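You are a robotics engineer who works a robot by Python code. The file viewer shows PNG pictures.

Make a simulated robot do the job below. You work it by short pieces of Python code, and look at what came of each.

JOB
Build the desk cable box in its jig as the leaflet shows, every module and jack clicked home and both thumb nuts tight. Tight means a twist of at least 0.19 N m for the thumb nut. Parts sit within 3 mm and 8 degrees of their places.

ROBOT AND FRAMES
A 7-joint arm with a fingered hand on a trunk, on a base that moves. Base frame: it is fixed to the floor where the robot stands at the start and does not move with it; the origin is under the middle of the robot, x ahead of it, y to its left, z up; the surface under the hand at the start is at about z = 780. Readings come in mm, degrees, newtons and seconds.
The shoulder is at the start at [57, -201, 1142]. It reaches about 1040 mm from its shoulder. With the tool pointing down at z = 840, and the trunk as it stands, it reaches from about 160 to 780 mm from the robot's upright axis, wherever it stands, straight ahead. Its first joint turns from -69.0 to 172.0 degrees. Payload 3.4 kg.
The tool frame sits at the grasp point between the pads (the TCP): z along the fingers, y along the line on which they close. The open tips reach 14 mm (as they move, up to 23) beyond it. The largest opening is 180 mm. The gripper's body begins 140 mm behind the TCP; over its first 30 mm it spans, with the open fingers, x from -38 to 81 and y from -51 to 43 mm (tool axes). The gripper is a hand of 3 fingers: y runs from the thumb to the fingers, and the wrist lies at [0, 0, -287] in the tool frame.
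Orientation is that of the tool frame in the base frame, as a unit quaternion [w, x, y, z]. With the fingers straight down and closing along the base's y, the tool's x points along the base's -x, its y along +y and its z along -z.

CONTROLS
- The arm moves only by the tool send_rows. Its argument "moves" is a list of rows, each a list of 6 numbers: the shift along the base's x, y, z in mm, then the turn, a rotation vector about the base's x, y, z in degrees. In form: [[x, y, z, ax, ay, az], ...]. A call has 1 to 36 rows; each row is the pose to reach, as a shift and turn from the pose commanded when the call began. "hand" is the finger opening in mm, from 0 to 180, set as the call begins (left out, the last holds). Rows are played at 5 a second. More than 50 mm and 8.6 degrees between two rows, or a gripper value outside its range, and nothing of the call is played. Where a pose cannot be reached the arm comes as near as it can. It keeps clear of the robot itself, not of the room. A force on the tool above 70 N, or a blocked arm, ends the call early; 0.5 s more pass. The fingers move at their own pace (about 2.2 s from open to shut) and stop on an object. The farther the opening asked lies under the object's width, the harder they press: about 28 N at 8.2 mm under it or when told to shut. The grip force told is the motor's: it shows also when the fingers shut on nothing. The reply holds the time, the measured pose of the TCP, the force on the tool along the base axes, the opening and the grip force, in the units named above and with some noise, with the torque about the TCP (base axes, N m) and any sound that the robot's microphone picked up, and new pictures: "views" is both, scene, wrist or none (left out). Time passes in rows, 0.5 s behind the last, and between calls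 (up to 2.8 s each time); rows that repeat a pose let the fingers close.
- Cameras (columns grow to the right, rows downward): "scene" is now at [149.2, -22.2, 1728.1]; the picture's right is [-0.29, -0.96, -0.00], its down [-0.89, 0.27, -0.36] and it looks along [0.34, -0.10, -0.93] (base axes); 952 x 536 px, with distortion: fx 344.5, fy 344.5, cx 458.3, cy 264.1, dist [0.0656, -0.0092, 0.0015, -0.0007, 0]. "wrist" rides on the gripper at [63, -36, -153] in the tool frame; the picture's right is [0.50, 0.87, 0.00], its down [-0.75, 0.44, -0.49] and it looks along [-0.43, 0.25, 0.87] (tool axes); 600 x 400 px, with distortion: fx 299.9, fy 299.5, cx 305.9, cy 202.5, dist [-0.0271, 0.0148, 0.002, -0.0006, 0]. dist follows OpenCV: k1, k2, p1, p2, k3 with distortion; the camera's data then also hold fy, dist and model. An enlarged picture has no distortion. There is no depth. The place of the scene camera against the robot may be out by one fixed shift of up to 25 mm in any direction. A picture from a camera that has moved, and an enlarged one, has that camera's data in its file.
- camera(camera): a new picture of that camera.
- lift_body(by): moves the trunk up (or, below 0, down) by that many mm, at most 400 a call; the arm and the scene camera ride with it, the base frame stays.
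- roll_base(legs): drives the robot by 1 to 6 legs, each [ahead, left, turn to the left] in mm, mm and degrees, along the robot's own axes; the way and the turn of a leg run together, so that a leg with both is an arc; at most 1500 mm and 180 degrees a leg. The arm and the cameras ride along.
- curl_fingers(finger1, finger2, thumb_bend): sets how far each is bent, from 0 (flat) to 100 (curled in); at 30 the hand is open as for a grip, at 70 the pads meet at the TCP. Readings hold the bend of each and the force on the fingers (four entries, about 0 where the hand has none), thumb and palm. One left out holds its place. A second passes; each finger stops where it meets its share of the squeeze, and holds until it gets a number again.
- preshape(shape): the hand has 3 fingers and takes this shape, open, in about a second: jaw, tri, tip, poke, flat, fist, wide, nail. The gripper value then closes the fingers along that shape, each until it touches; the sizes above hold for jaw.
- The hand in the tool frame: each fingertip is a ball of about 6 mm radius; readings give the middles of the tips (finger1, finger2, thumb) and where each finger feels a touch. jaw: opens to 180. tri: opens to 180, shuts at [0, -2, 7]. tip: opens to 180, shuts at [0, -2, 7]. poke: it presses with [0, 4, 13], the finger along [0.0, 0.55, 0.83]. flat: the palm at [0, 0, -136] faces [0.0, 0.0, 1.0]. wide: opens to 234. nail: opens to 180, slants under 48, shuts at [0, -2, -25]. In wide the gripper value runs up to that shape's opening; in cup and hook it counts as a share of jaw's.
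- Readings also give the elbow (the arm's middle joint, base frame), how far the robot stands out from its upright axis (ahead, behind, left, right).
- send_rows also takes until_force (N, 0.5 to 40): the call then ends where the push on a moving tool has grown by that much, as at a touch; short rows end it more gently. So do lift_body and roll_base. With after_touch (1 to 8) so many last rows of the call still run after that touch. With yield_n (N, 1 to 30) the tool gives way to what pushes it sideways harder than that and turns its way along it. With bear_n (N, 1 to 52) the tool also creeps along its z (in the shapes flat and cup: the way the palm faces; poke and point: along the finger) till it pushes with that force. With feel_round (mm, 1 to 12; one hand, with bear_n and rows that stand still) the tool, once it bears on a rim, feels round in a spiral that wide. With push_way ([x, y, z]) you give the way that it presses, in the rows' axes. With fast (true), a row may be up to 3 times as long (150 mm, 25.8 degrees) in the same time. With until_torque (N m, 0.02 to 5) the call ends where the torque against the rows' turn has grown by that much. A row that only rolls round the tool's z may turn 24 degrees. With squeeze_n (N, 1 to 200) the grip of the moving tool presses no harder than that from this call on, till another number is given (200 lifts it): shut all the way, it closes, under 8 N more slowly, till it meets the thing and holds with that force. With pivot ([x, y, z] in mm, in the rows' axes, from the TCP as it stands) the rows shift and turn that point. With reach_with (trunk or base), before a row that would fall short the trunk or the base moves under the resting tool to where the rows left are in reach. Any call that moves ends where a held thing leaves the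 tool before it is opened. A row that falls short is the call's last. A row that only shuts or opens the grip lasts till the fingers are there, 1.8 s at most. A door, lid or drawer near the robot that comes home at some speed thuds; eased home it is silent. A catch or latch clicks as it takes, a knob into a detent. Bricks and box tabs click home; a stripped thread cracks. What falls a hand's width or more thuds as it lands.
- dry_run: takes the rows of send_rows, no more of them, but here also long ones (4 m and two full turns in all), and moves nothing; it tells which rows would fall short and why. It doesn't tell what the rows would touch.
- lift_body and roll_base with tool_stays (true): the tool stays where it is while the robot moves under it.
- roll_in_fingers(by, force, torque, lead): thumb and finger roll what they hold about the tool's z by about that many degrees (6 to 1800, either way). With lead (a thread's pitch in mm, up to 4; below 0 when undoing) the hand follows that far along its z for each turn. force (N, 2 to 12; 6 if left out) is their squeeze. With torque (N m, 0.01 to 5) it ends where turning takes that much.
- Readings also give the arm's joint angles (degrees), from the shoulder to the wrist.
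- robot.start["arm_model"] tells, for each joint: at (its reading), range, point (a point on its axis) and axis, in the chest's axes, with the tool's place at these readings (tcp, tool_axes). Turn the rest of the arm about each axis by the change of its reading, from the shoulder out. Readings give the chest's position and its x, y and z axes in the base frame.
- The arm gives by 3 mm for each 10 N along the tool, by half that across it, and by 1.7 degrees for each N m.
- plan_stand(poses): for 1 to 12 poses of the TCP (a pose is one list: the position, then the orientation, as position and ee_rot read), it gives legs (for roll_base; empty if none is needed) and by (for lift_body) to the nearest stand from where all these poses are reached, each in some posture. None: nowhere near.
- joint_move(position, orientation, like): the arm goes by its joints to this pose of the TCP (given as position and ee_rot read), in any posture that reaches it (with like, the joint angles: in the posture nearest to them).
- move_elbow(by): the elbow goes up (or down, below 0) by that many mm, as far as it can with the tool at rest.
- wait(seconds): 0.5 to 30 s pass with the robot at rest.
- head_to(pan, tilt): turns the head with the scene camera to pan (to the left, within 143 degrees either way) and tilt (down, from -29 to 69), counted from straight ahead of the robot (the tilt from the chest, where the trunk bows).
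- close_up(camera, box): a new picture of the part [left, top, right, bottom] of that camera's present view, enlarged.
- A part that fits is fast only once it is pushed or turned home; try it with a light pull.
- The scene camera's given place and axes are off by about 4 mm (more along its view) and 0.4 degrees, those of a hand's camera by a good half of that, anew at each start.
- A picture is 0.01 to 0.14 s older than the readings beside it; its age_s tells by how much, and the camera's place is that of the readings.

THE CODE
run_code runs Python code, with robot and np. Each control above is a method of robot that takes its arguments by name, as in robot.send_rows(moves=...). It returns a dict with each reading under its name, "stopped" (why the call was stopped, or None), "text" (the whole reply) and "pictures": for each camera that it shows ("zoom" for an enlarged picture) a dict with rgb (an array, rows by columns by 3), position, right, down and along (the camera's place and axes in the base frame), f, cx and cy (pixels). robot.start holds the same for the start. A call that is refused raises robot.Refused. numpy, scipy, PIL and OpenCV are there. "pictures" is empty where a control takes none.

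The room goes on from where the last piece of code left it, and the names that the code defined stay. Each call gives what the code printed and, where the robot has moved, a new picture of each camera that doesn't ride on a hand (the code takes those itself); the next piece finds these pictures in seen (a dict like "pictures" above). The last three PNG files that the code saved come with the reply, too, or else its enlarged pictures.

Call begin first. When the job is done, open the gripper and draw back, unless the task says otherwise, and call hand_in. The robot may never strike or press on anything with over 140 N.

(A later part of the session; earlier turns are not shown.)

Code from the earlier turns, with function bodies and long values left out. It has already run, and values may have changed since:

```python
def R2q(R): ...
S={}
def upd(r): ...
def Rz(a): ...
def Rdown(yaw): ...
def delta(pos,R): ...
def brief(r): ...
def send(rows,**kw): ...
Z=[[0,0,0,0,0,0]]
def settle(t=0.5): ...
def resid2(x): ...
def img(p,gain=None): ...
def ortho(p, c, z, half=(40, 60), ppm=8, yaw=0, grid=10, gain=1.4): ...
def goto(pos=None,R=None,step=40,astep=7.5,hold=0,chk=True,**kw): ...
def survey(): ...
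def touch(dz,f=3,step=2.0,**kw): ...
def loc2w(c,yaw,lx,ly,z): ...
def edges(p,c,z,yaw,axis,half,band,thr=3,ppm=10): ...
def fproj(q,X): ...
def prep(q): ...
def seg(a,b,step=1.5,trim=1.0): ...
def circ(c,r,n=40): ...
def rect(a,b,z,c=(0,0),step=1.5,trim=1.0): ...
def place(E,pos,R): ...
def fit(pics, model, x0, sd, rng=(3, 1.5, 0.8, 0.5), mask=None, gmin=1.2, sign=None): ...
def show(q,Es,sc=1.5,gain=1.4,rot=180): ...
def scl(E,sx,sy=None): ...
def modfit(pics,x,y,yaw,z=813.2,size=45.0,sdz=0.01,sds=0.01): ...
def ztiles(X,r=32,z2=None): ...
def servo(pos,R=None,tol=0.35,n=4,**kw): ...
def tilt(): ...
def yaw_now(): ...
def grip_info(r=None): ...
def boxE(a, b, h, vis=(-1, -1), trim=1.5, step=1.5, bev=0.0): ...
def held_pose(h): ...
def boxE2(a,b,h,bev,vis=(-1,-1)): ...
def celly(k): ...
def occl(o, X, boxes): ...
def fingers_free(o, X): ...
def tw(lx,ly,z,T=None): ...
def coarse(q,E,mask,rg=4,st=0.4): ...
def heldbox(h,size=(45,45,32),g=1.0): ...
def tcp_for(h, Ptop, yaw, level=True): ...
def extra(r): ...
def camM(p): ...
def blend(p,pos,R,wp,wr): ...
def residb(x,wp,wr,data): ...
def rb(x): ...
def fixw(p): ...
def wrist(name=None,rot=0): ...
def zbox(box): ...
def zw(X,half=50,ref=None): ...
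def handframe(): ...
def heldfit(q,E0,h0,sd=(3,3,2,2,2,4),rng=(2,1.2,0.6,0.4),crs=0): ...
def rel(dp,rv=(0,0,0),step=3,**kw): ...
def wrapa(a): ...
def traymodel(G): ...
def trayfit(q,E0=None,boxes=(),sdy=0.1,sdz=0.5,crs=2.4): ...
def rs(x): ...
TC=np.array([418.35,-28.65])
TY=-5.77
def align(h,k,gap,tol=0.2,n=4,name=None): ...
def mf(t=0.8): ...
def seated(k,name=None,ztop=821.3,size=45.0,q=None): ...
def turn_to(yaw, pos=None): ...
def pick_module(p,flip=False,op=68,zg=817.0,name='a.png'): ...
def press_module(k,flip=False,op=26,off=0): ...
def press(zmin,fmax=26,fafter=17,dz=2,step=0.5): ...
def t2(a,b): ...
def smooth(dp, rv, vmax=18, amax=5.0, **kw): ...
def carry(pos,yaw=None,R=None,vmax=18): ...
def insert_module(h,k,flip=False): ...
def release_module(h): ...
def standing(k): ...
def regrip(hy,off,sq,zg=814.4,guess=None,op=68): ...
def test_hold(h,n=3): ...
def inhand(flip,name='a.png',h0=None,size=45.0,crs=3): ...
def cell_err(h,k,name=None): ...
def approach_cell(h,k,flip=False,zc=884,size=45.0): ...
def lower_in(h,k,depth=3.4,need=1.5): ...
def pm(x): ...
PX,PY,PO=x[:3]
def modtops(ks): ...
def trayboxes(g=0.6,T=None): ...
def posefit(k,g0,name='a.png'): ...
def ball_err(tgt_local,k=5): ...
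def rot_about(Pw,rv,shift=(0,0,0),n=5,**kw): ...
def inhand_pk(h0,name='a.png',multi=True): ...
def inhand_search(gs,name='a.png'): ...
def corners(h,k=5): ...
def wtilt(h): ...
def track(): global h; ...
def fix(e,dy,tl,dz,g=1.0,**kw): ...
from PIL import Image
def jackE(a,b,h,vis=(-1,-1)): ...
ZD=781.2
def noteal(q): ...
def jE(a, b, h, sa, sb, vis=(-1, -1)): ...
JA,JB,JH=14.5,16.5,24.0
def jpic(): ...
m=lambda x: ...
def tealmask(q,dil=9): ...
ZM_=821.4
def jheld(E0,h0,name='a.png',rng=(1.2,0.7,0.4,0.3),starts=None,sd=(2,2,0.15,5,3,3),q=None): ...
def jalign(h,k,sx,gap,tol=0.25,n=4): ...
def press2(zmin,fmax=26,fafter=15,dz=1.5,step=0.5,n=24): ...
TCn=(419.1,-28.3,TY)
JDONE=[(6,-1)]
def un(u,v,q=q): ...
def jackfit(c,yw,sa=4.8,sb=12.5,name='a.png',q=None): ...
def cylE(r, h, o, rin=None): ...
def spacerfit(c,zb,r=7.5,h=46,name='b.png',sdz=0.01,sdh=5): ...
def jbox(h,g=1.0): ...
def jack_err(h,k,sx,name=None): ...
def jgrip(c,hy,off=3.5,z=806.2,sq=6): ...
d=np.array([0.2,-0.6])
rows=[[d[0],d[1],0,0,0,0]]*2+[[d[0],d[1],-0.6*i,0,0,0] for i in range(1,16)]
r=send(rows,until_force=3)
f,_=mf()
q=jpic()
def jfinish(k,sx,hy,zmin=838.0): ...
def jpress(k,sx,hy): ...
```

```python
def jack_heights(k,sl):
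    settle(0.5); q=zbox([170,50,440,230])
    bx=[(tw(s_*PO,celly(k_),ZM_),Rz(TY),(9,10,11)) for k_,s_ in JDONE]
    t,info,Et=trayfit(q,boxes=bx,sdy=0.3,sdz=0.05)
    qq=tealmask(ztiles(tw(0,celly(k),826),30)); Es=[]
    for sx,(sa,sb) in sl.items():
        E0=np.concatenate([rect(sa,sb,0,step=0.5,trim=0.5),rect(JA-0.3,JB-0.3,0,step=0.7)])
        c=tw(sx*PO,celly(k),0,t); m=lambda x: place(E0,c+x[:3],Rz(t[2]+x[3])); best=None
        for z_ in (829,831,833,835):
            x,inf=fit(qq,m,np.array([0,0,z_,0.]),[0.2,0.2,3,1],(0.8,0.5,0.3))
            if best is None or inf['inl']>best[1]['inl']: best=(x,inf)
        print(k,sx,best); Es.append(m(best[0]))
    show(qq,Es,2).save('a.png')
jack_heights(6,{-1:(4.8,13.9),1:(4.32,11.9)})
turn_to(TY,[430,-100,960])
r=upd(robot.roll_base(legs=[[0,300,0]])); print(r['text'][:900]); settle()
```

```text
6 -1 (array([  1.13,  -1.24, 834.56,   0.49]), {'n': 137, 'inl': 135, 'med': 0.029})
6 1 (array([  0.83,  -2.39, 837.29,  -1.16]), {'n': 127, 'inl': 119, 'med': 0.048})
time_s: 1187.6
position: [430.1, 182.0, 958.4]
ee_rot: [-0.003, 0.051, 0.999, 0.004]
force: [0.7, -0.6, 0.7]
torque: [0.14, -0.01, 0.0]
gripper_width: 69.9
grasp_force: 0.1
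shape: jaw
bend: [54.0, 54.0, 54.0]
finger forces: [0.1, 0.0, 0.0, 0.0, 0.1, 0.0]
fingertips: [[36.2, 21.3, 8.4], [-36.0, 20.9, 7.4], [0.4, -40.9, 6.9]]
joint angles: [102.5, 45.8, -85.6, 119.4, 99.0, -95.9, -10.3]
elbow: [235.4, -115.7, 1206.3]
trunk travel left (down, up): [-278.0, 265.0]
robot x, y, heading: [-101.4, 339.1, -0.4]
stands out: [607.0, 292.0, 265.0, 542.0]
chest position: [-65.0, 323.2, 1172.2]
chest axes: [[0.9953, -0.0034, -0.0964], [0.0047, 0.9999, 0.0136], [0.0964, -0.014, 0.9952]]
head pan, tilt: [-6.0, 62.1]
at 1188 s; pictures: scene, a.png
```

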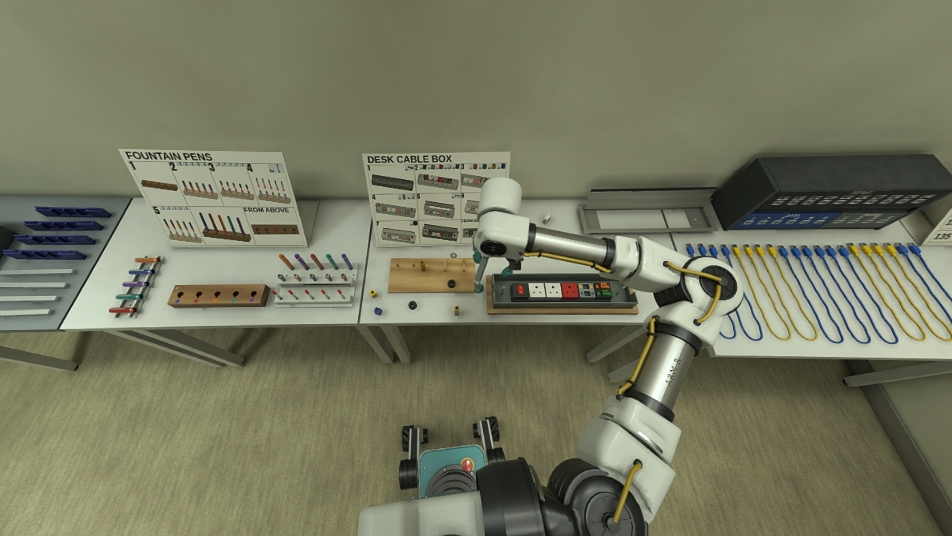

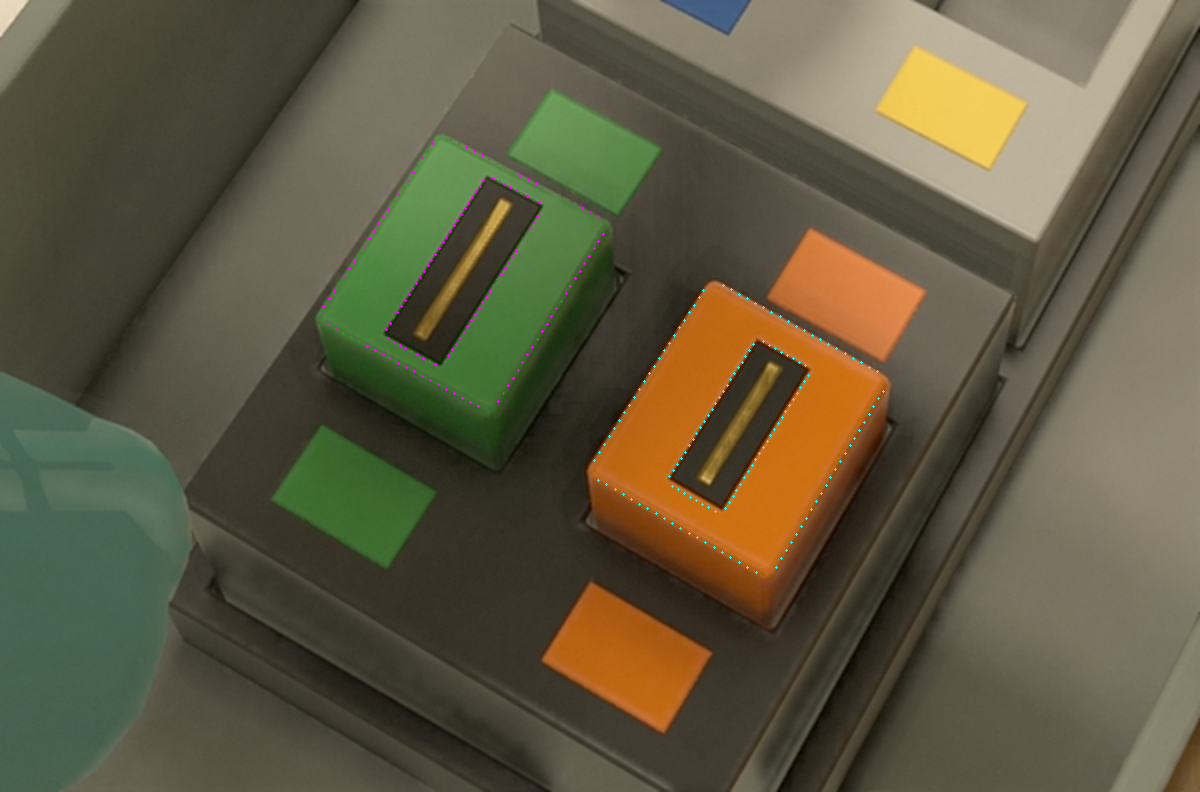

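```python
goto([420,520,940],Rdown(0),hand=110); S['yaw']=0; settle(0.8)
q0=wrist('w.png',180); V1=survey()
ortho(V1,(440,560),805,(110,130),4,0,20).save('a.png')
```

```text
at 1193 s; pictures: scene, w.png, a.png
```

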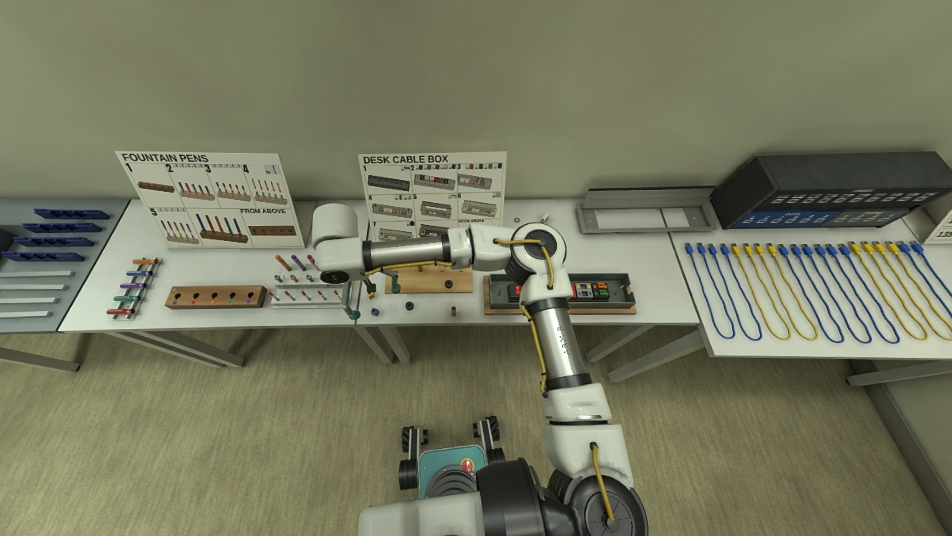

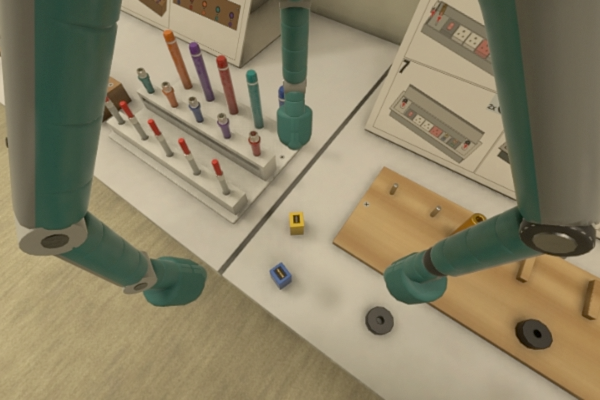

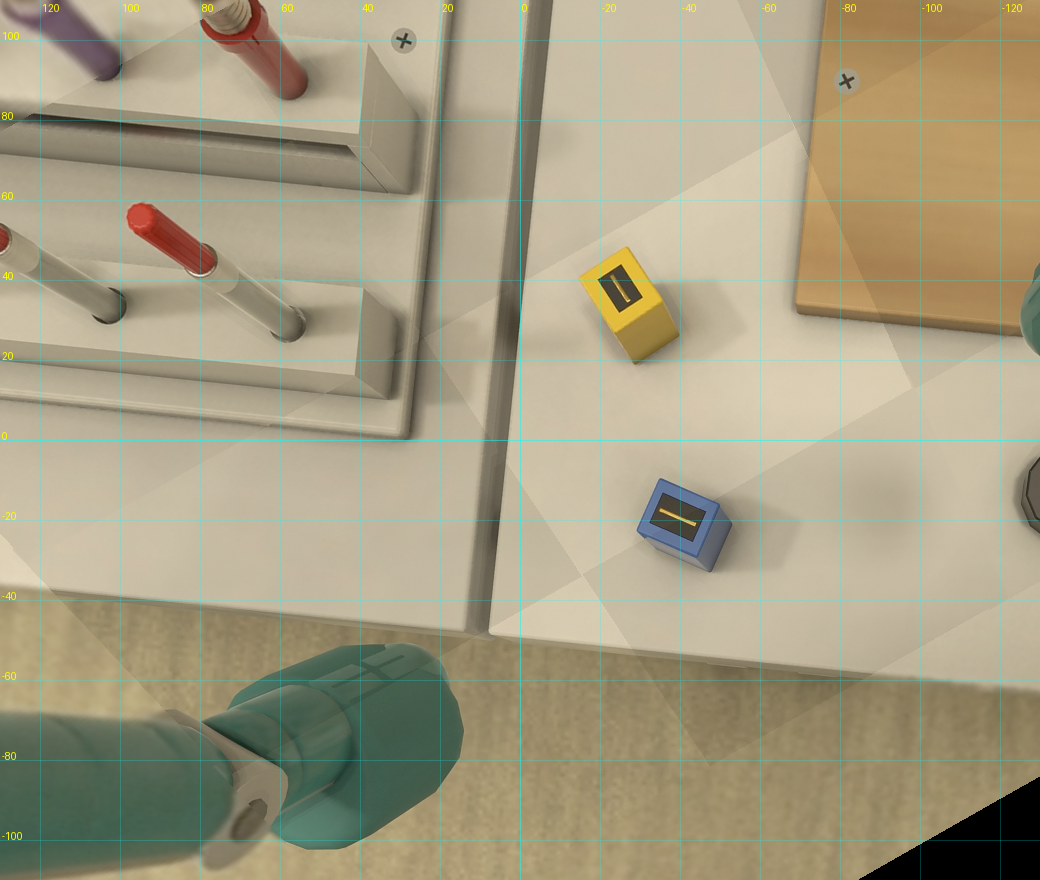

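```python
hy=-22.6; P=loc2w((420.8,520.7),hy,0,-3,940)
r=goto(P,Rdown(hy),hand=34); S['yaw']=hy; goto([P[0],P[1],850],Rdown(hy),step=25); settle(0.8)
XB_=jackfit((420.8,520.7),hy,8.2,11.6); XY_=jackfit((478.2,535),-60,7,9.6,'b.png'); wrist('w.png',180);
```

```text
[421.21 520.26 -23.15   0.09   8.42  12.16] {'n': 253, 'inl': 243, 'med': 0.048}
[479.57 535.2  -57.04  -2.2    7.     9.6 ] {'n': 85, 'inl': 85, 'med': 0.018}
at 1196 s; pictures: scene, a.png, b.png, w.png
```

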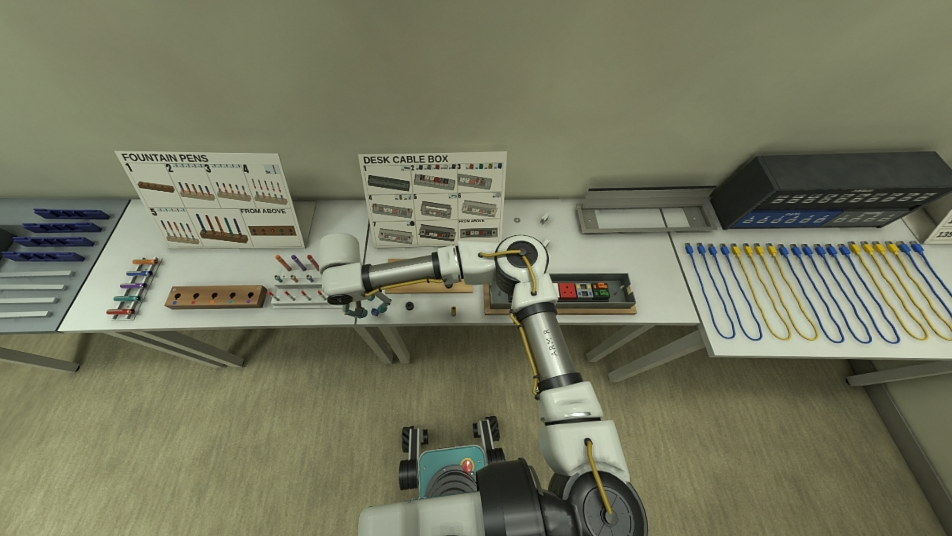

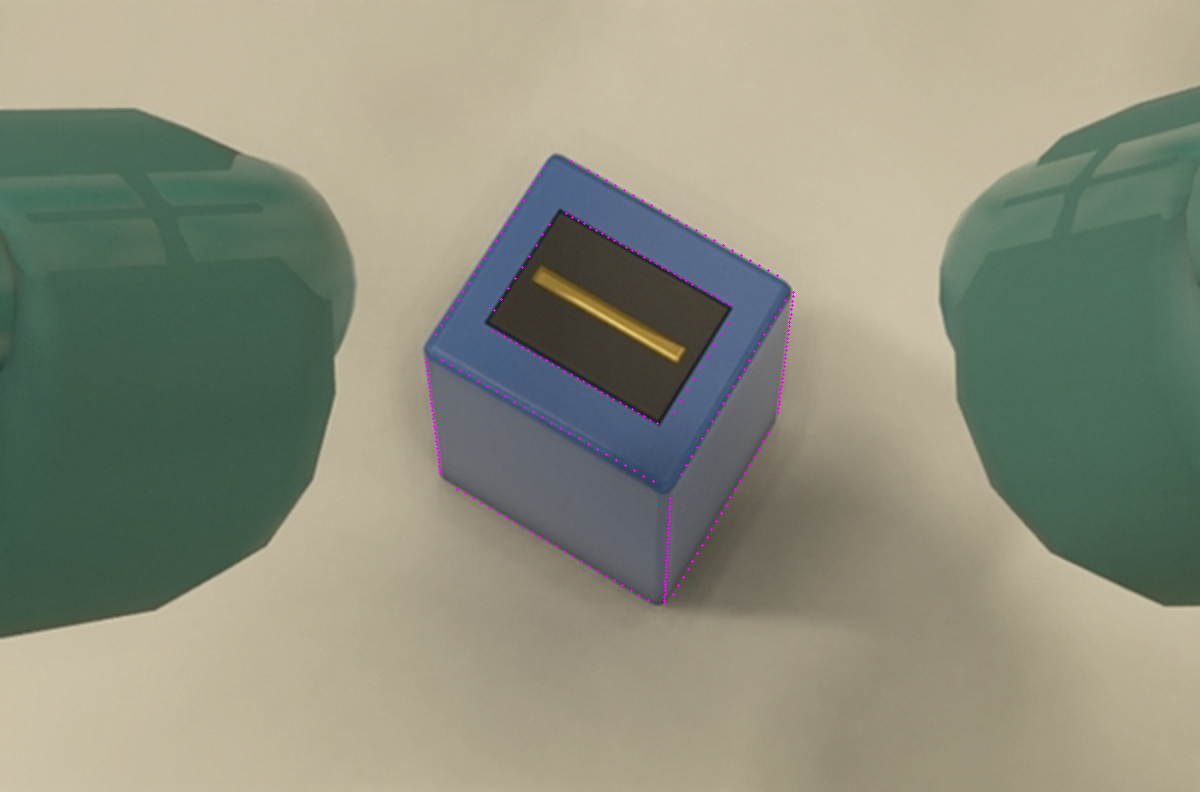

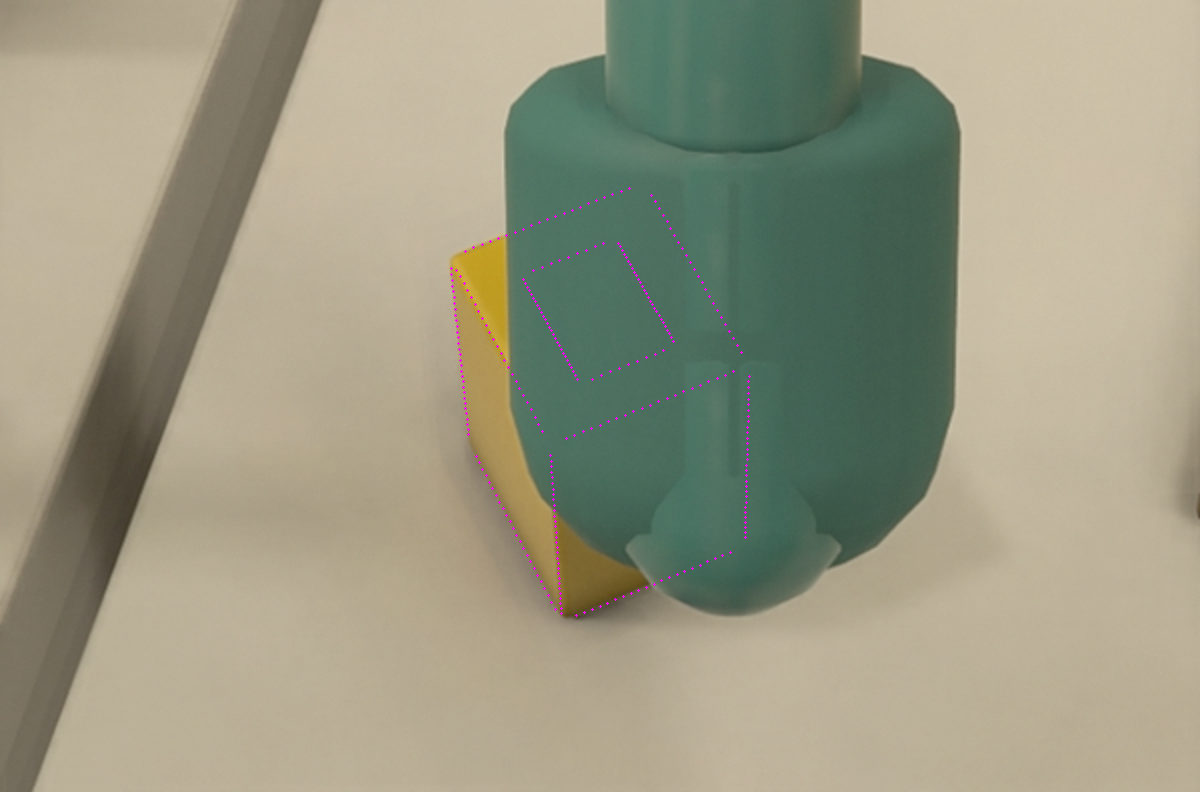

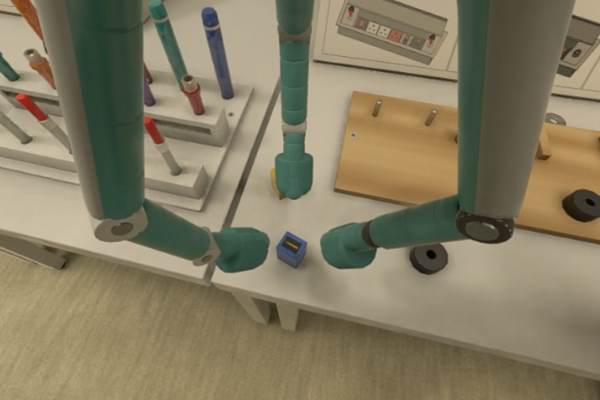

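```python
jgrip(XB_[:2],-22.8,off=3.0,z=806.0)
JD=[JA,JB]; EJ=jE(JA,JB,JH,8.4,11.9); hz=ZD+JH-S['p'][2]+0.7
smooth([0,0,15],[0,0,0],6); print(grip_info())
ST=[np.array([dx,dy,0,rx,0,0]) for dx in(-0.6,0.3) for dy in(-1,-0.3,0.4,1.1) for rx in (-4,-2,0,2)]
h,q=jheld(EJ,[0,4.5,hz,0,0,0],starts=ST,rng=(0.8,0.5,0.3))
```

```text
t=1210.0 pos=[419.9 516.  805.6] F=[0.3, -0.5, 0.7] T=[0.04, -0.01, 0.01] w=34.8 g=0.1 stop=None
w=11.4 g=5.8 ff=[5.6, 5.4, 0.0, 0.1] tips=[[11.8, 7.1, 6.2], [-10.2, 5.8, 7.2], [0.3, -6.9, 5.5]] touch=[[8.5, 7.0, 6.6], [-7.1, 6.9, 7.2], [0.7, -1.9, 6.1]] F=[0.02, 0.01, -0.5]
w=11.8 g=5.9 ff=[6.2, 6.0, 0.1, 0.1] tips=[[11.8, 7.1, 6.2], [-10.2, 5.8, 7.2], [0.0, -8.3, 6.2]] touch=[[8.3, 7.2, 5.9], [-6.4, 5.4, 7.1], [-0.1, -1.7, 5.8]] F=[0.5, -0.5, -0.9]
held [-0.92  5.93  0.35 -1.44  0.39 -1.25] {'n': 141, 'inl': 141, 'med': 0.033}
at 1216 s; pictures: scene, a.png
```

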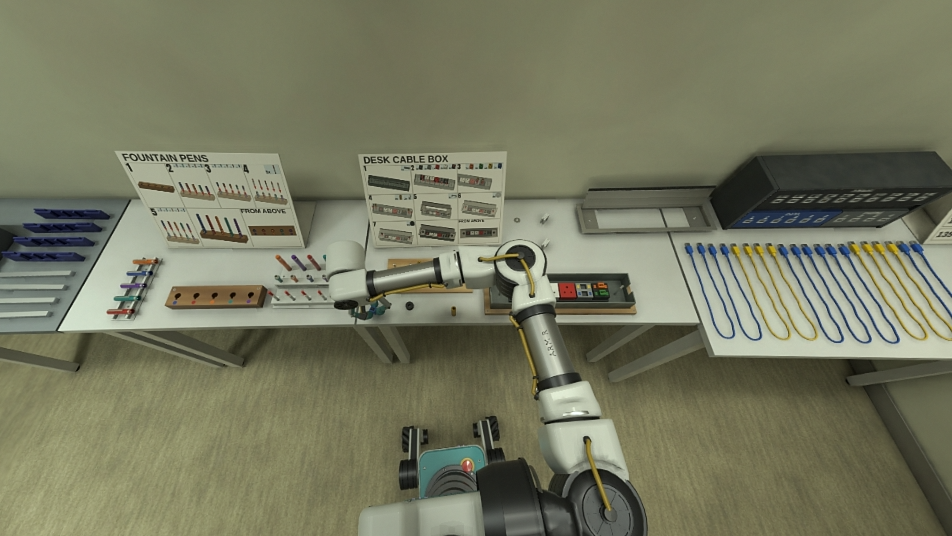

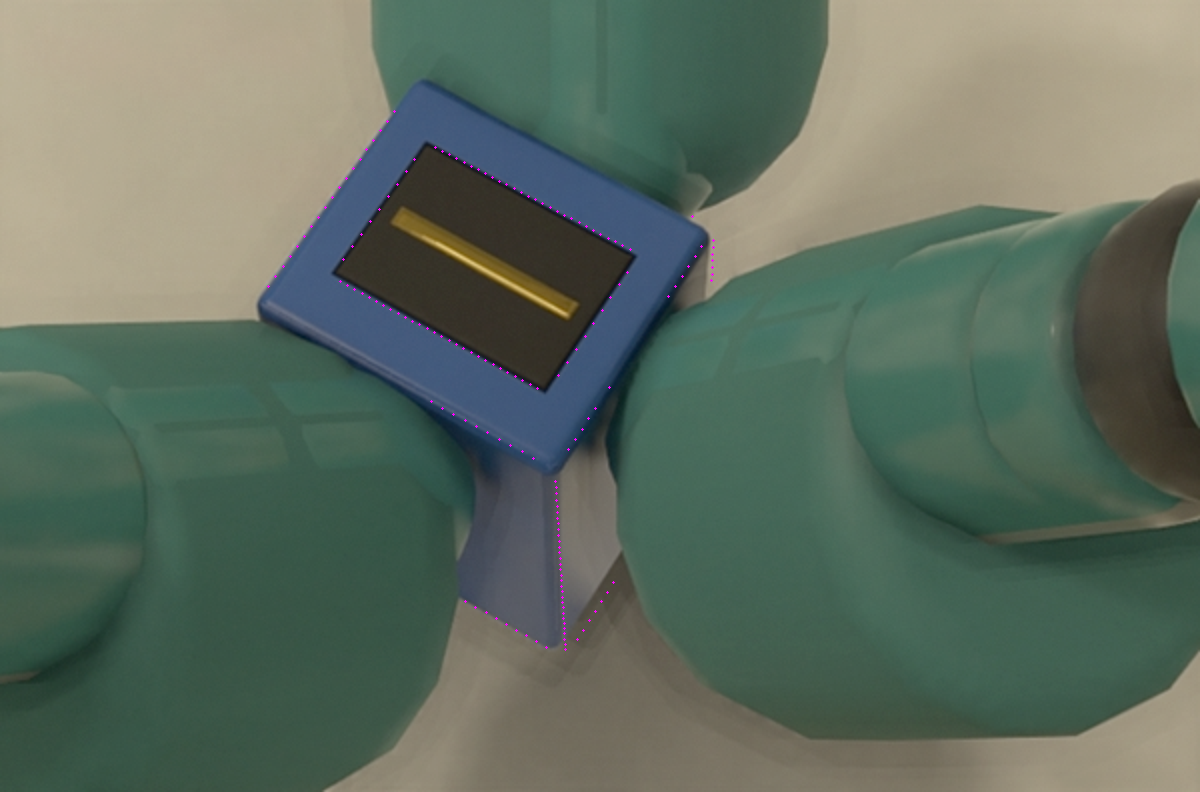

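```python
h[3]=-0.8
P,R=tcp_for(h,tw(-PO,celly(5),897,TCn),TY)
carry([S['p'][0],S['p'][1],897],vmax=12); carry(P,TY,R); print(grip_info())
P,R=tcp_for(h,tw(-PO,celly(5),ZM_+JH+25,TCn),TY); smooth(*delta(P,R),8,until_force=3)
h,q=jheld(EJ,h,None,rng=(0.8,0.5,0.3))
def refind(boxes=(),crs=8,box=[150,30,450,230]):
    global TC,TY,TCn
    settle(0.7); q=zbox(box)
    bx=list(boxes)+[(tw(s_*PO,celly(k_),ZM_),Rz(TY),(9,10,11)) for k_,s_ in JDONE]
    t,info,Et=trayfit(q,boxes=bx,sdy=0.6,sdz=0.5,crs=crs); print(t,info); show(q,[Et],2,1.7).save('a.png'); return t
t=refind([jbox(h,2)])
```

```text
w=10.8 g=5.8 ff=[5.8, 6.0, 0.0, 0.0] tips=[[11.8, 7.1, 6.2], [-10.2, 5.8, 7.2], [-0.1, -7.7, 6.5]] touch=[[8.1, 7.0, 7.3], [-7.1, 6.2, 7.2], [0.7, -2.2, 7.1]] F=[0.1, 0.5, -0.2]
held [-0.87  5.93  0.38 -0.14  0.46 -0.37] {'n': 150, 'inl': 150, 'med': 0.067}
[418.71 -28.28  -5.79  -0.24] {'n': 386, 'inl': 257, 'med': 0.082}
at 1235 s; pictures: scene, a.png
```

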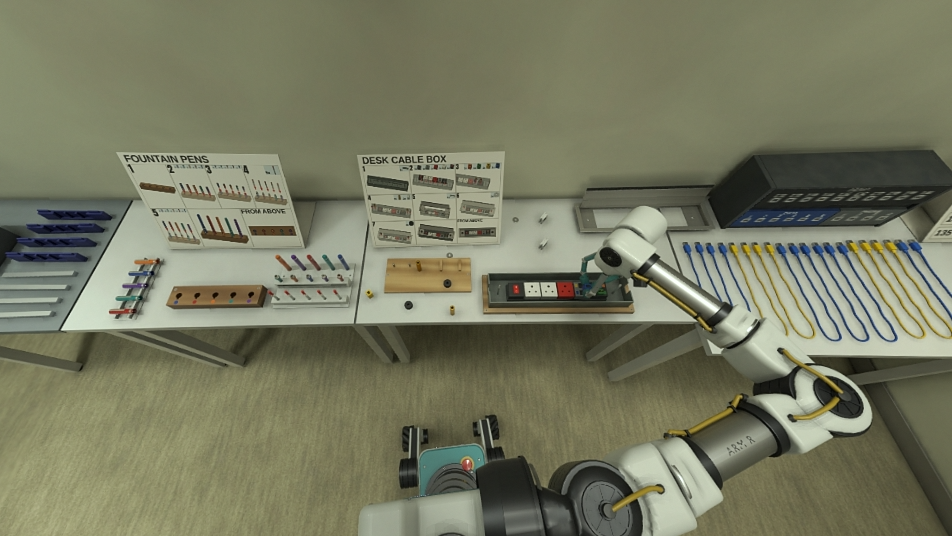

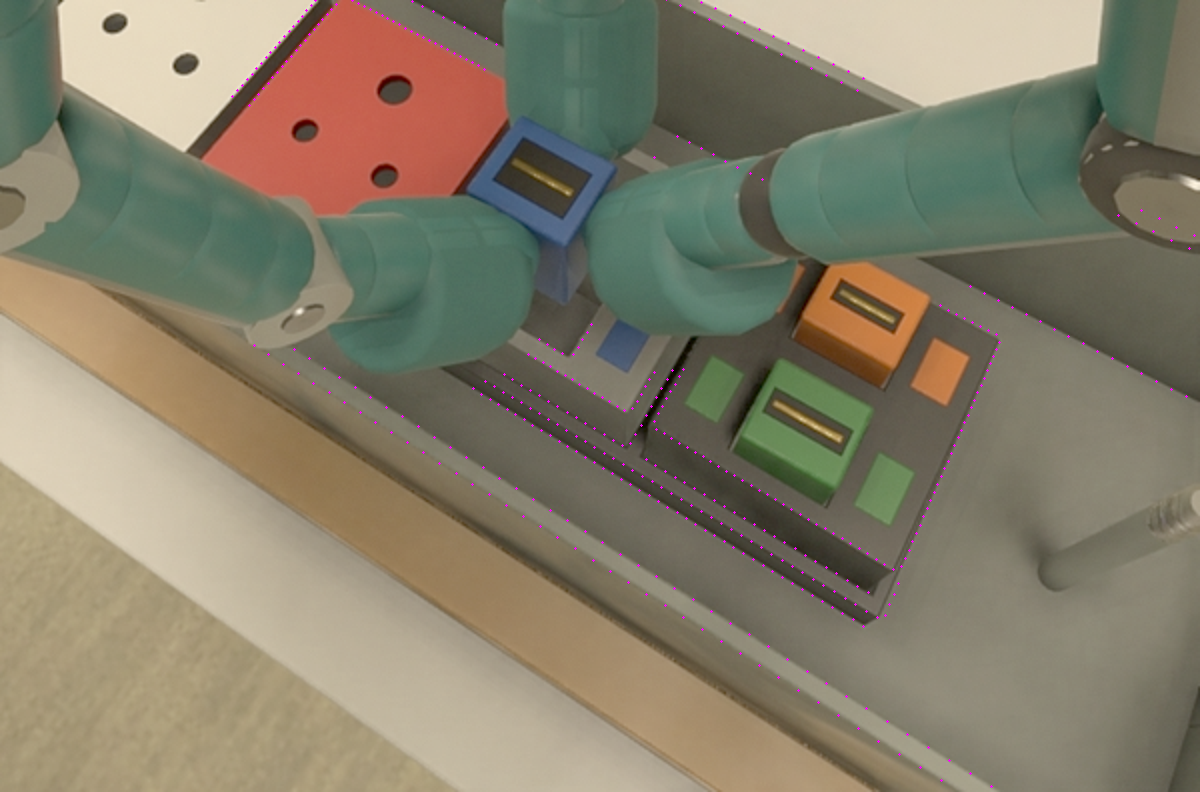

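```python
jalign(h,5,-1,2.5,tol=0.3)
h,q=jheld(EJ,h,'b.png',rng=(0.8,0.5,0.3)); jack_err(h,5,-1,None); print(S['bp'],S['p'])
```

```text
err [0.45 0.03] dyaw -0.96 tilt [-0.8  -0.04] gap 24.2 tray [418.71 -28.29  -5.81  -0.25] 243 357
err [ 0.36 -0.44] dyaw -0.03 tilt [-0.1  -0.09] gap 3.5 tray [419.32 -27.56  -5.87  -1.39] 224 307
err [0.16 0.08] dyaw -0.04 tilt [-0.15 -0.07] gap 2.8 tray [418.91 -27.77  -5.86  -0.38] 211 294
held [-0.85  5.93  0.33 -0.76  0.49 -1.01] {'n': 136, 'inl': 132, 'med': 0.054}
err [0.21 0.36] dyaw 0.58 tilt [ 0.47 -0.16] gap 2.7 tray [418.96 -27.76  -5.88  -0.34] 215 294
[ 400.15 -105.84  847.39] [ 400.3 -105.6  847.8]
at 1241 s; pictures: scene, b.png
```

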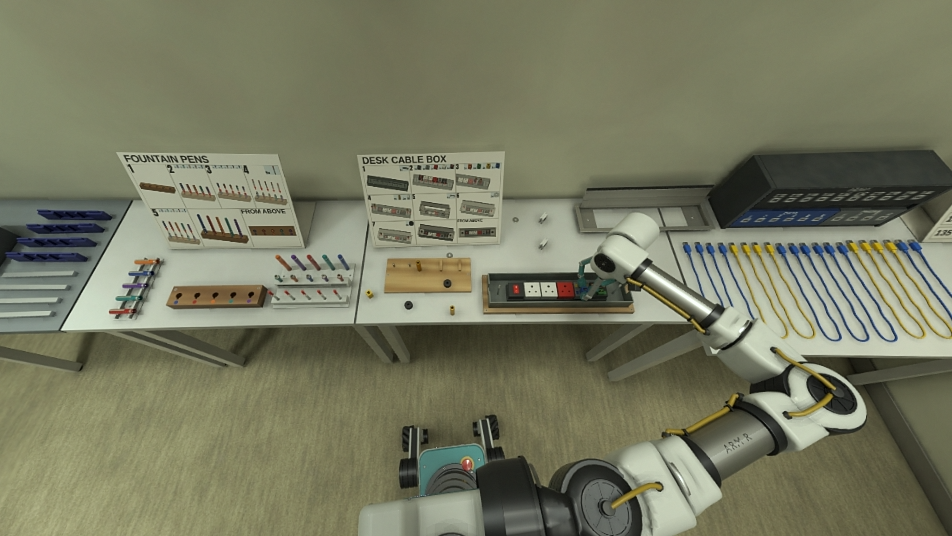

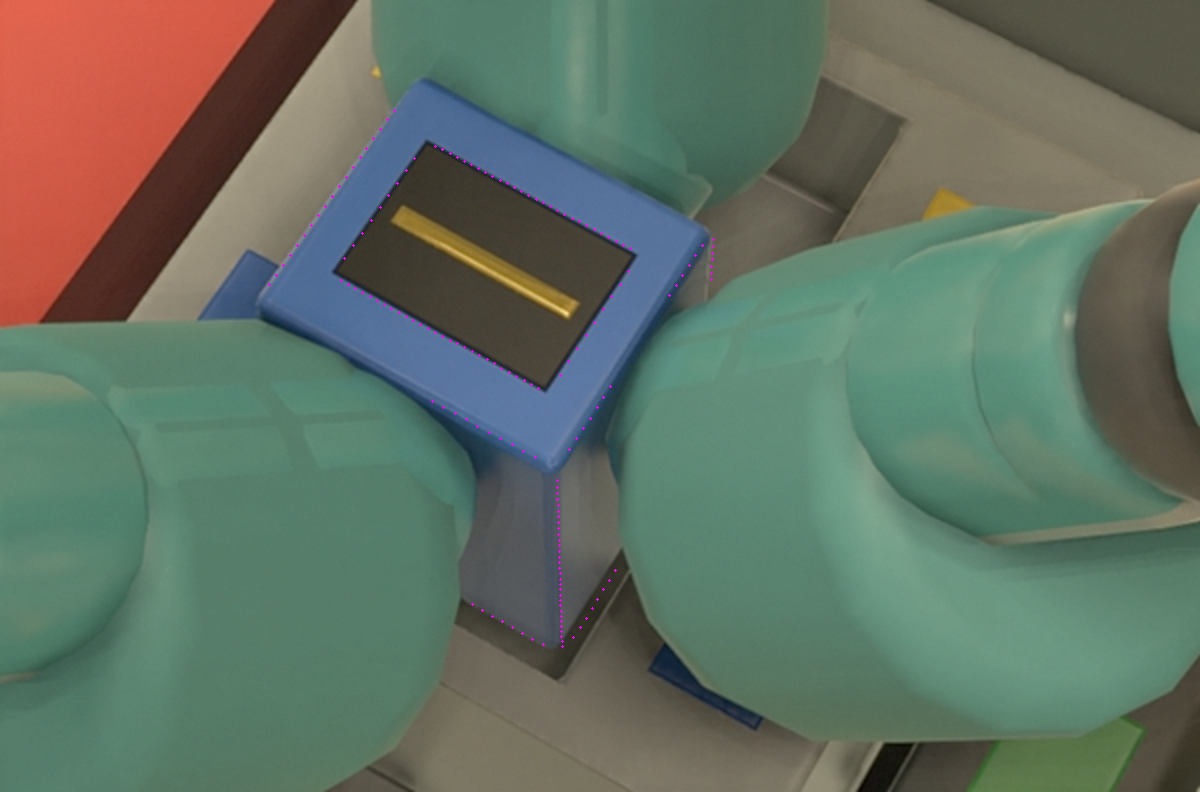

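```python
d=np.array([0.2,0.25])
rows=[[d[0],d[1],0,0,0,0]]*2+[[d[0],d[1],-0.6*i,0,0,0] for i in range(1,18)]
r=send(rows,until_force=3); extra(r); print(brief(r))
f,_=mf(); print(f,grip_info())
q=jpic(); img(q,1.5).rotate(180).resize((1200,792),Image.BICUBIC).save('b.png')
```

```text
! stopped in row 10: the force on the tool changed by as much as was asked; the commanded pose now lies on the row's line, as far along as the tool got
t=1243.8 pos=[ 401.6 -107.   842.6] F=[0.5, -0.1, -1.2] T=[0.01, -0.02, -0.04] w=11.3 g=6.0 stop=stopped in row 10: the force on the tool changed by as much as was asked; the commanded pose now lies on the row's line, as far along as the tool got
[-0.42 -0.08 -0.04] w=11.3 g=6.2 ff=[6.5, 6.2, 0.0, 0.1] tips=[[11.8, 7.1, 6.2], [-10.2, 5.8, 7.2], [-0.1, -7.7, 6.5]] touch=[[7.7, 7.9, 7.1], [-7.0, 5.7, 6.9], [-1.1, -1.2, 7.0]] F=[-0.42, -0.08, -0.04]
at 1245 s; pictures: scene, b.png
```

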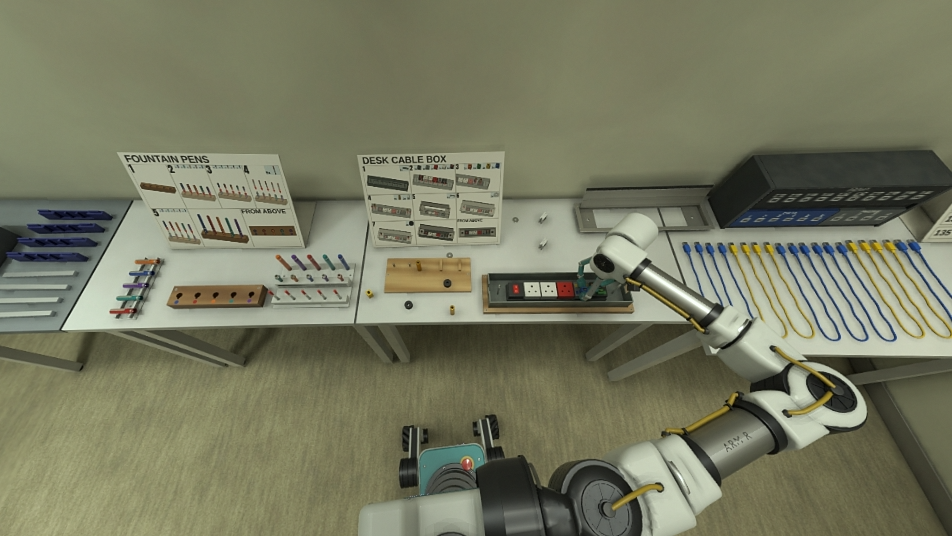

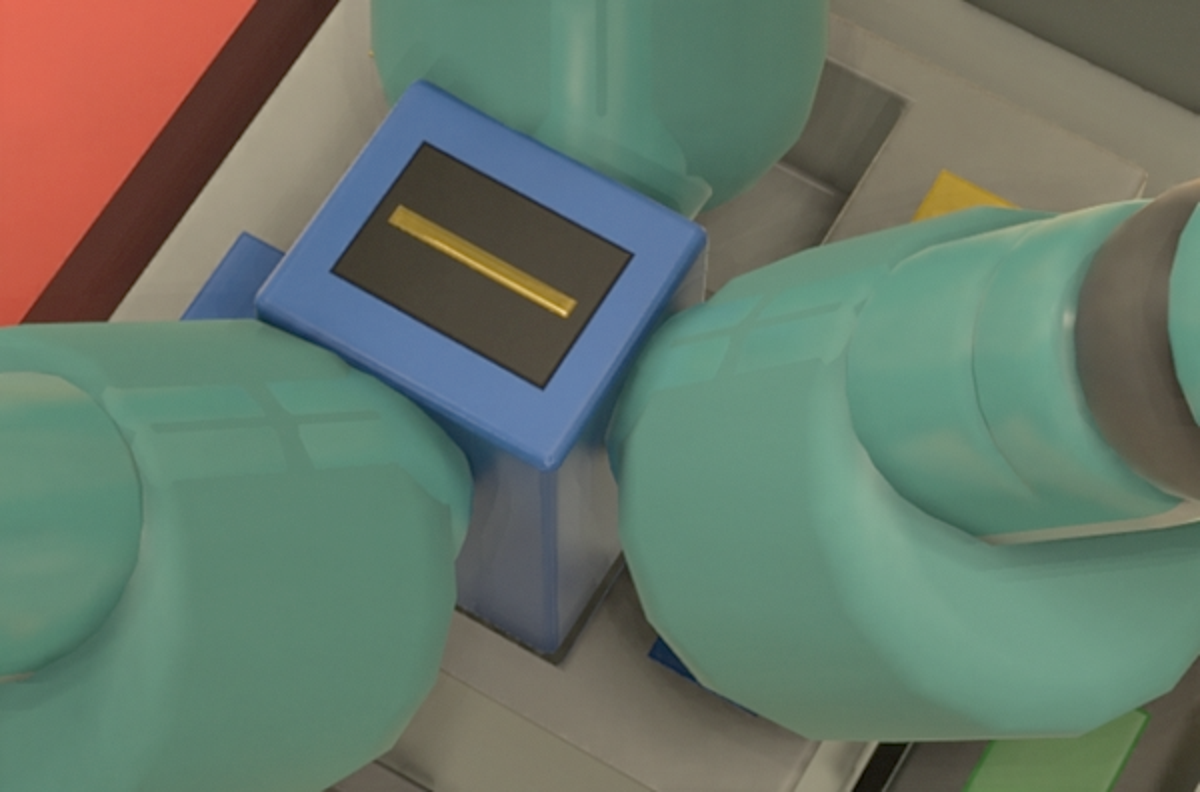

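```python
r=send([[0,0,-0.6*i,0,0,0] for i in range(1,8)],until_force=3); extra(r); print(brief(r))
if S['p'][2]<841: jfinish(5,-1,TY,837.5)
```

```text
t=1247.0 pos=[ 399.9 -106.5  840.8] F=[-1.3, -0.9, 2.9] T=[0.0, 0.02, -0.03] w=11.3 g=6.3 stop=None
  z 839.8 [-0.88 -0.83  4.18] [] 
  z 838.8 [-1.   -0.5   2.47] [] 
  z 837.4 [-0.31 -0.61  4.65] [] 
w=26.3 g=0.1 ff=[0.0, 0.0, 0.1, 0.0] tips=[[16.3, 9.5, 6.9], [-14.9, 9.2, 8.1], [0.2, -17.7, 7.4]] touch=None F=[-0.14, -0.21, 0.63]
at 1257 s; pictures: scene, a.png
```

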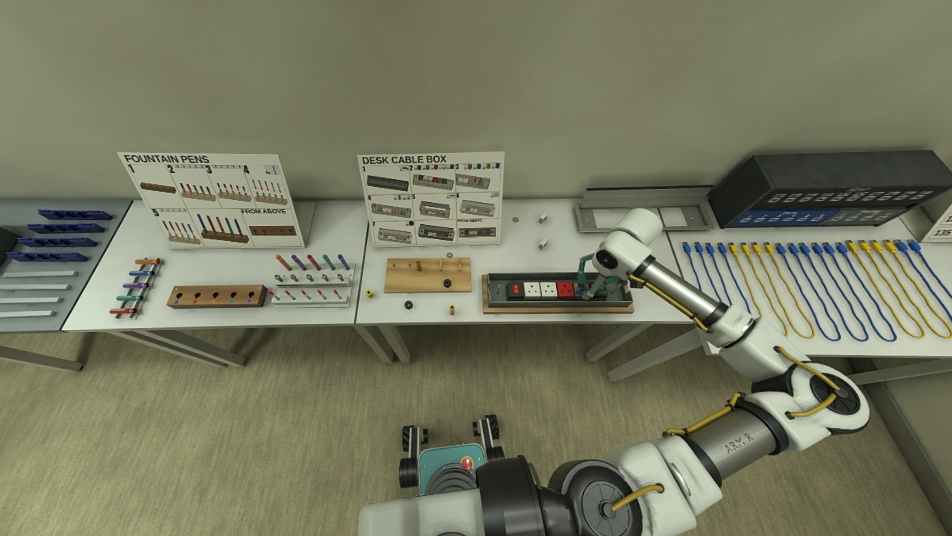

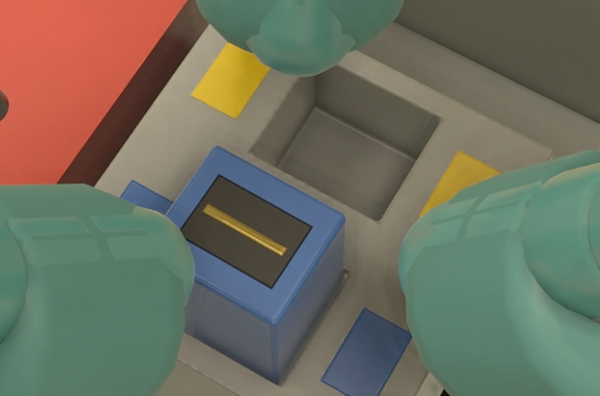

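```python
def jpress(k,sx,hy):
    r=send(Z*8,hand=0,squeeze_n=10); print(grip_info())
    P=tw(sx*PO,celly(k),859,TCn); servo(P,Rdown(hy),tol=0.5,n=3)
    r=touch(-14,f=2.5,step=1.5); print(brief(r))
    sn=press2(841,fafter=13); print(sn,grip_info())
    rel([0,0,8],step=2); r=goto([S['p'][0],S['p'][1],885],Rdown(hy),hand=70,squeeze_n=200); settle(0.8)
    q=ztiles(tw(0,celly(k),826),36); img(q,1.6).rotate(180).save('b.png'); return sn
TCn=(418.9,-28.1,TY)
jpress(5,-1,TY); JDONE.append((5,-1))
```

```text
w=0.0 g=9.7 ff=[0.0, 0.0, 0.0, 0.0] tips=[[4.4, 3.1, 6.9], [-2.9, 3.0, 7.7], [-0.2, -4.7, 6.7]] touch=None F=[-0.06, -0.02, 0.05]
  ! stopped in row 9: the force on the tool changed by as much as was asked; the commanded pose now lies on the row's line, as far along as the tool got
t=1265.7 pos=[ 401.  -100.4  850. ] F=[-0.1, 0.0, 1.6] T=[-0.01, 0.03, 0.03] w=0.0 g=9.8 stop=stopped in row 9: the force on the tool changed by as much as was asked; the commanded pose now lies on the row's line, as far along as the tool got
  z 849.9 [ 0.03 -0.11  3.67] [] 
  z 849.8 [-0.36 -0.37  5.23] [] 
  z 850.6 [0.53 0.51 6.74] [] 
  z 849.9 [-0.74  0.02  8.92] [] 
  z 849.7 [-1.21  0.54 10.42] [] 
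  z 847.0 [-1.24  1.27  8.16] ['heard: snap'] 
  z 846.2 [-1.76  1.33  9.26] [] 
  z 846.0 [-1.97  0.71 10.97] [] 
  z 845.8 [-2.06  0.25 12.95] [] 
  z 844.9 [-2.55  1.07 15.35] [] 
True w=0.0 g=10.0 ff=[19.1, 0.1, 0.0, 0.0] tips=[[5.4, 2.7, 7.0], [-2.6, 2.9, 6.7], [-0.2, -4.7, 6.7]] touch=[[4.2, -0.6, 10.1], None, None] F=[-2.55, 1.07, 15.35]
at 1281 s; pictures: scene, b.png
```

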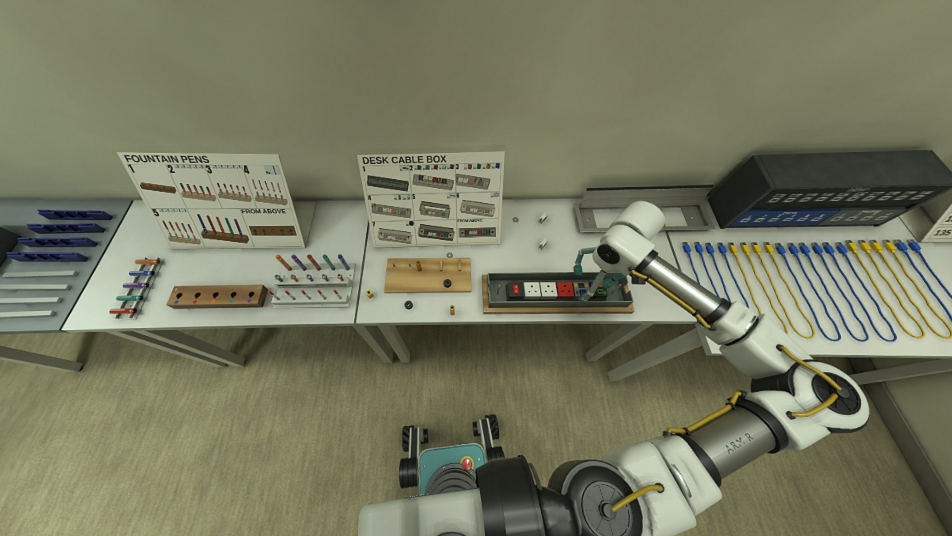

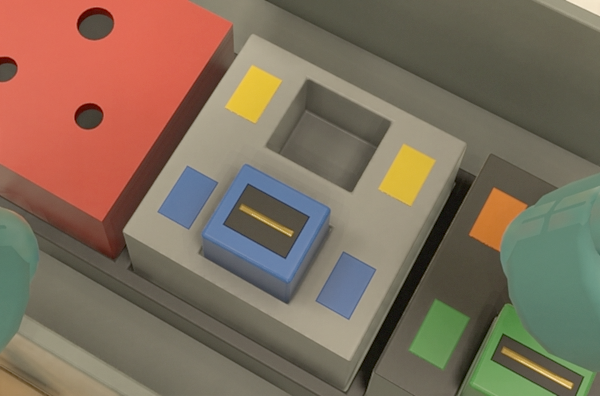

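```python
goto([S['p'][0],S['p'][1],930],Rdown(TY),hand=34)
hy=31; P=loc2w((478.5,535),hy,0,-3.5,930); turn_to(hy,P)
goto([P[0],P[1],880],Rdown(hy),step=20,until_force=3); settle(0.6); wrist('w.png',180)
XY_=jackfit((478.3,535),-59,7,9.6)
```

```text
[478.22 534.78 -55.83   0.65   7.12   9.9 ] {'n': 225, 'inl': 209, 'med': 0.053}
at 1290 s; pictures: scene, w.png, a.png
```

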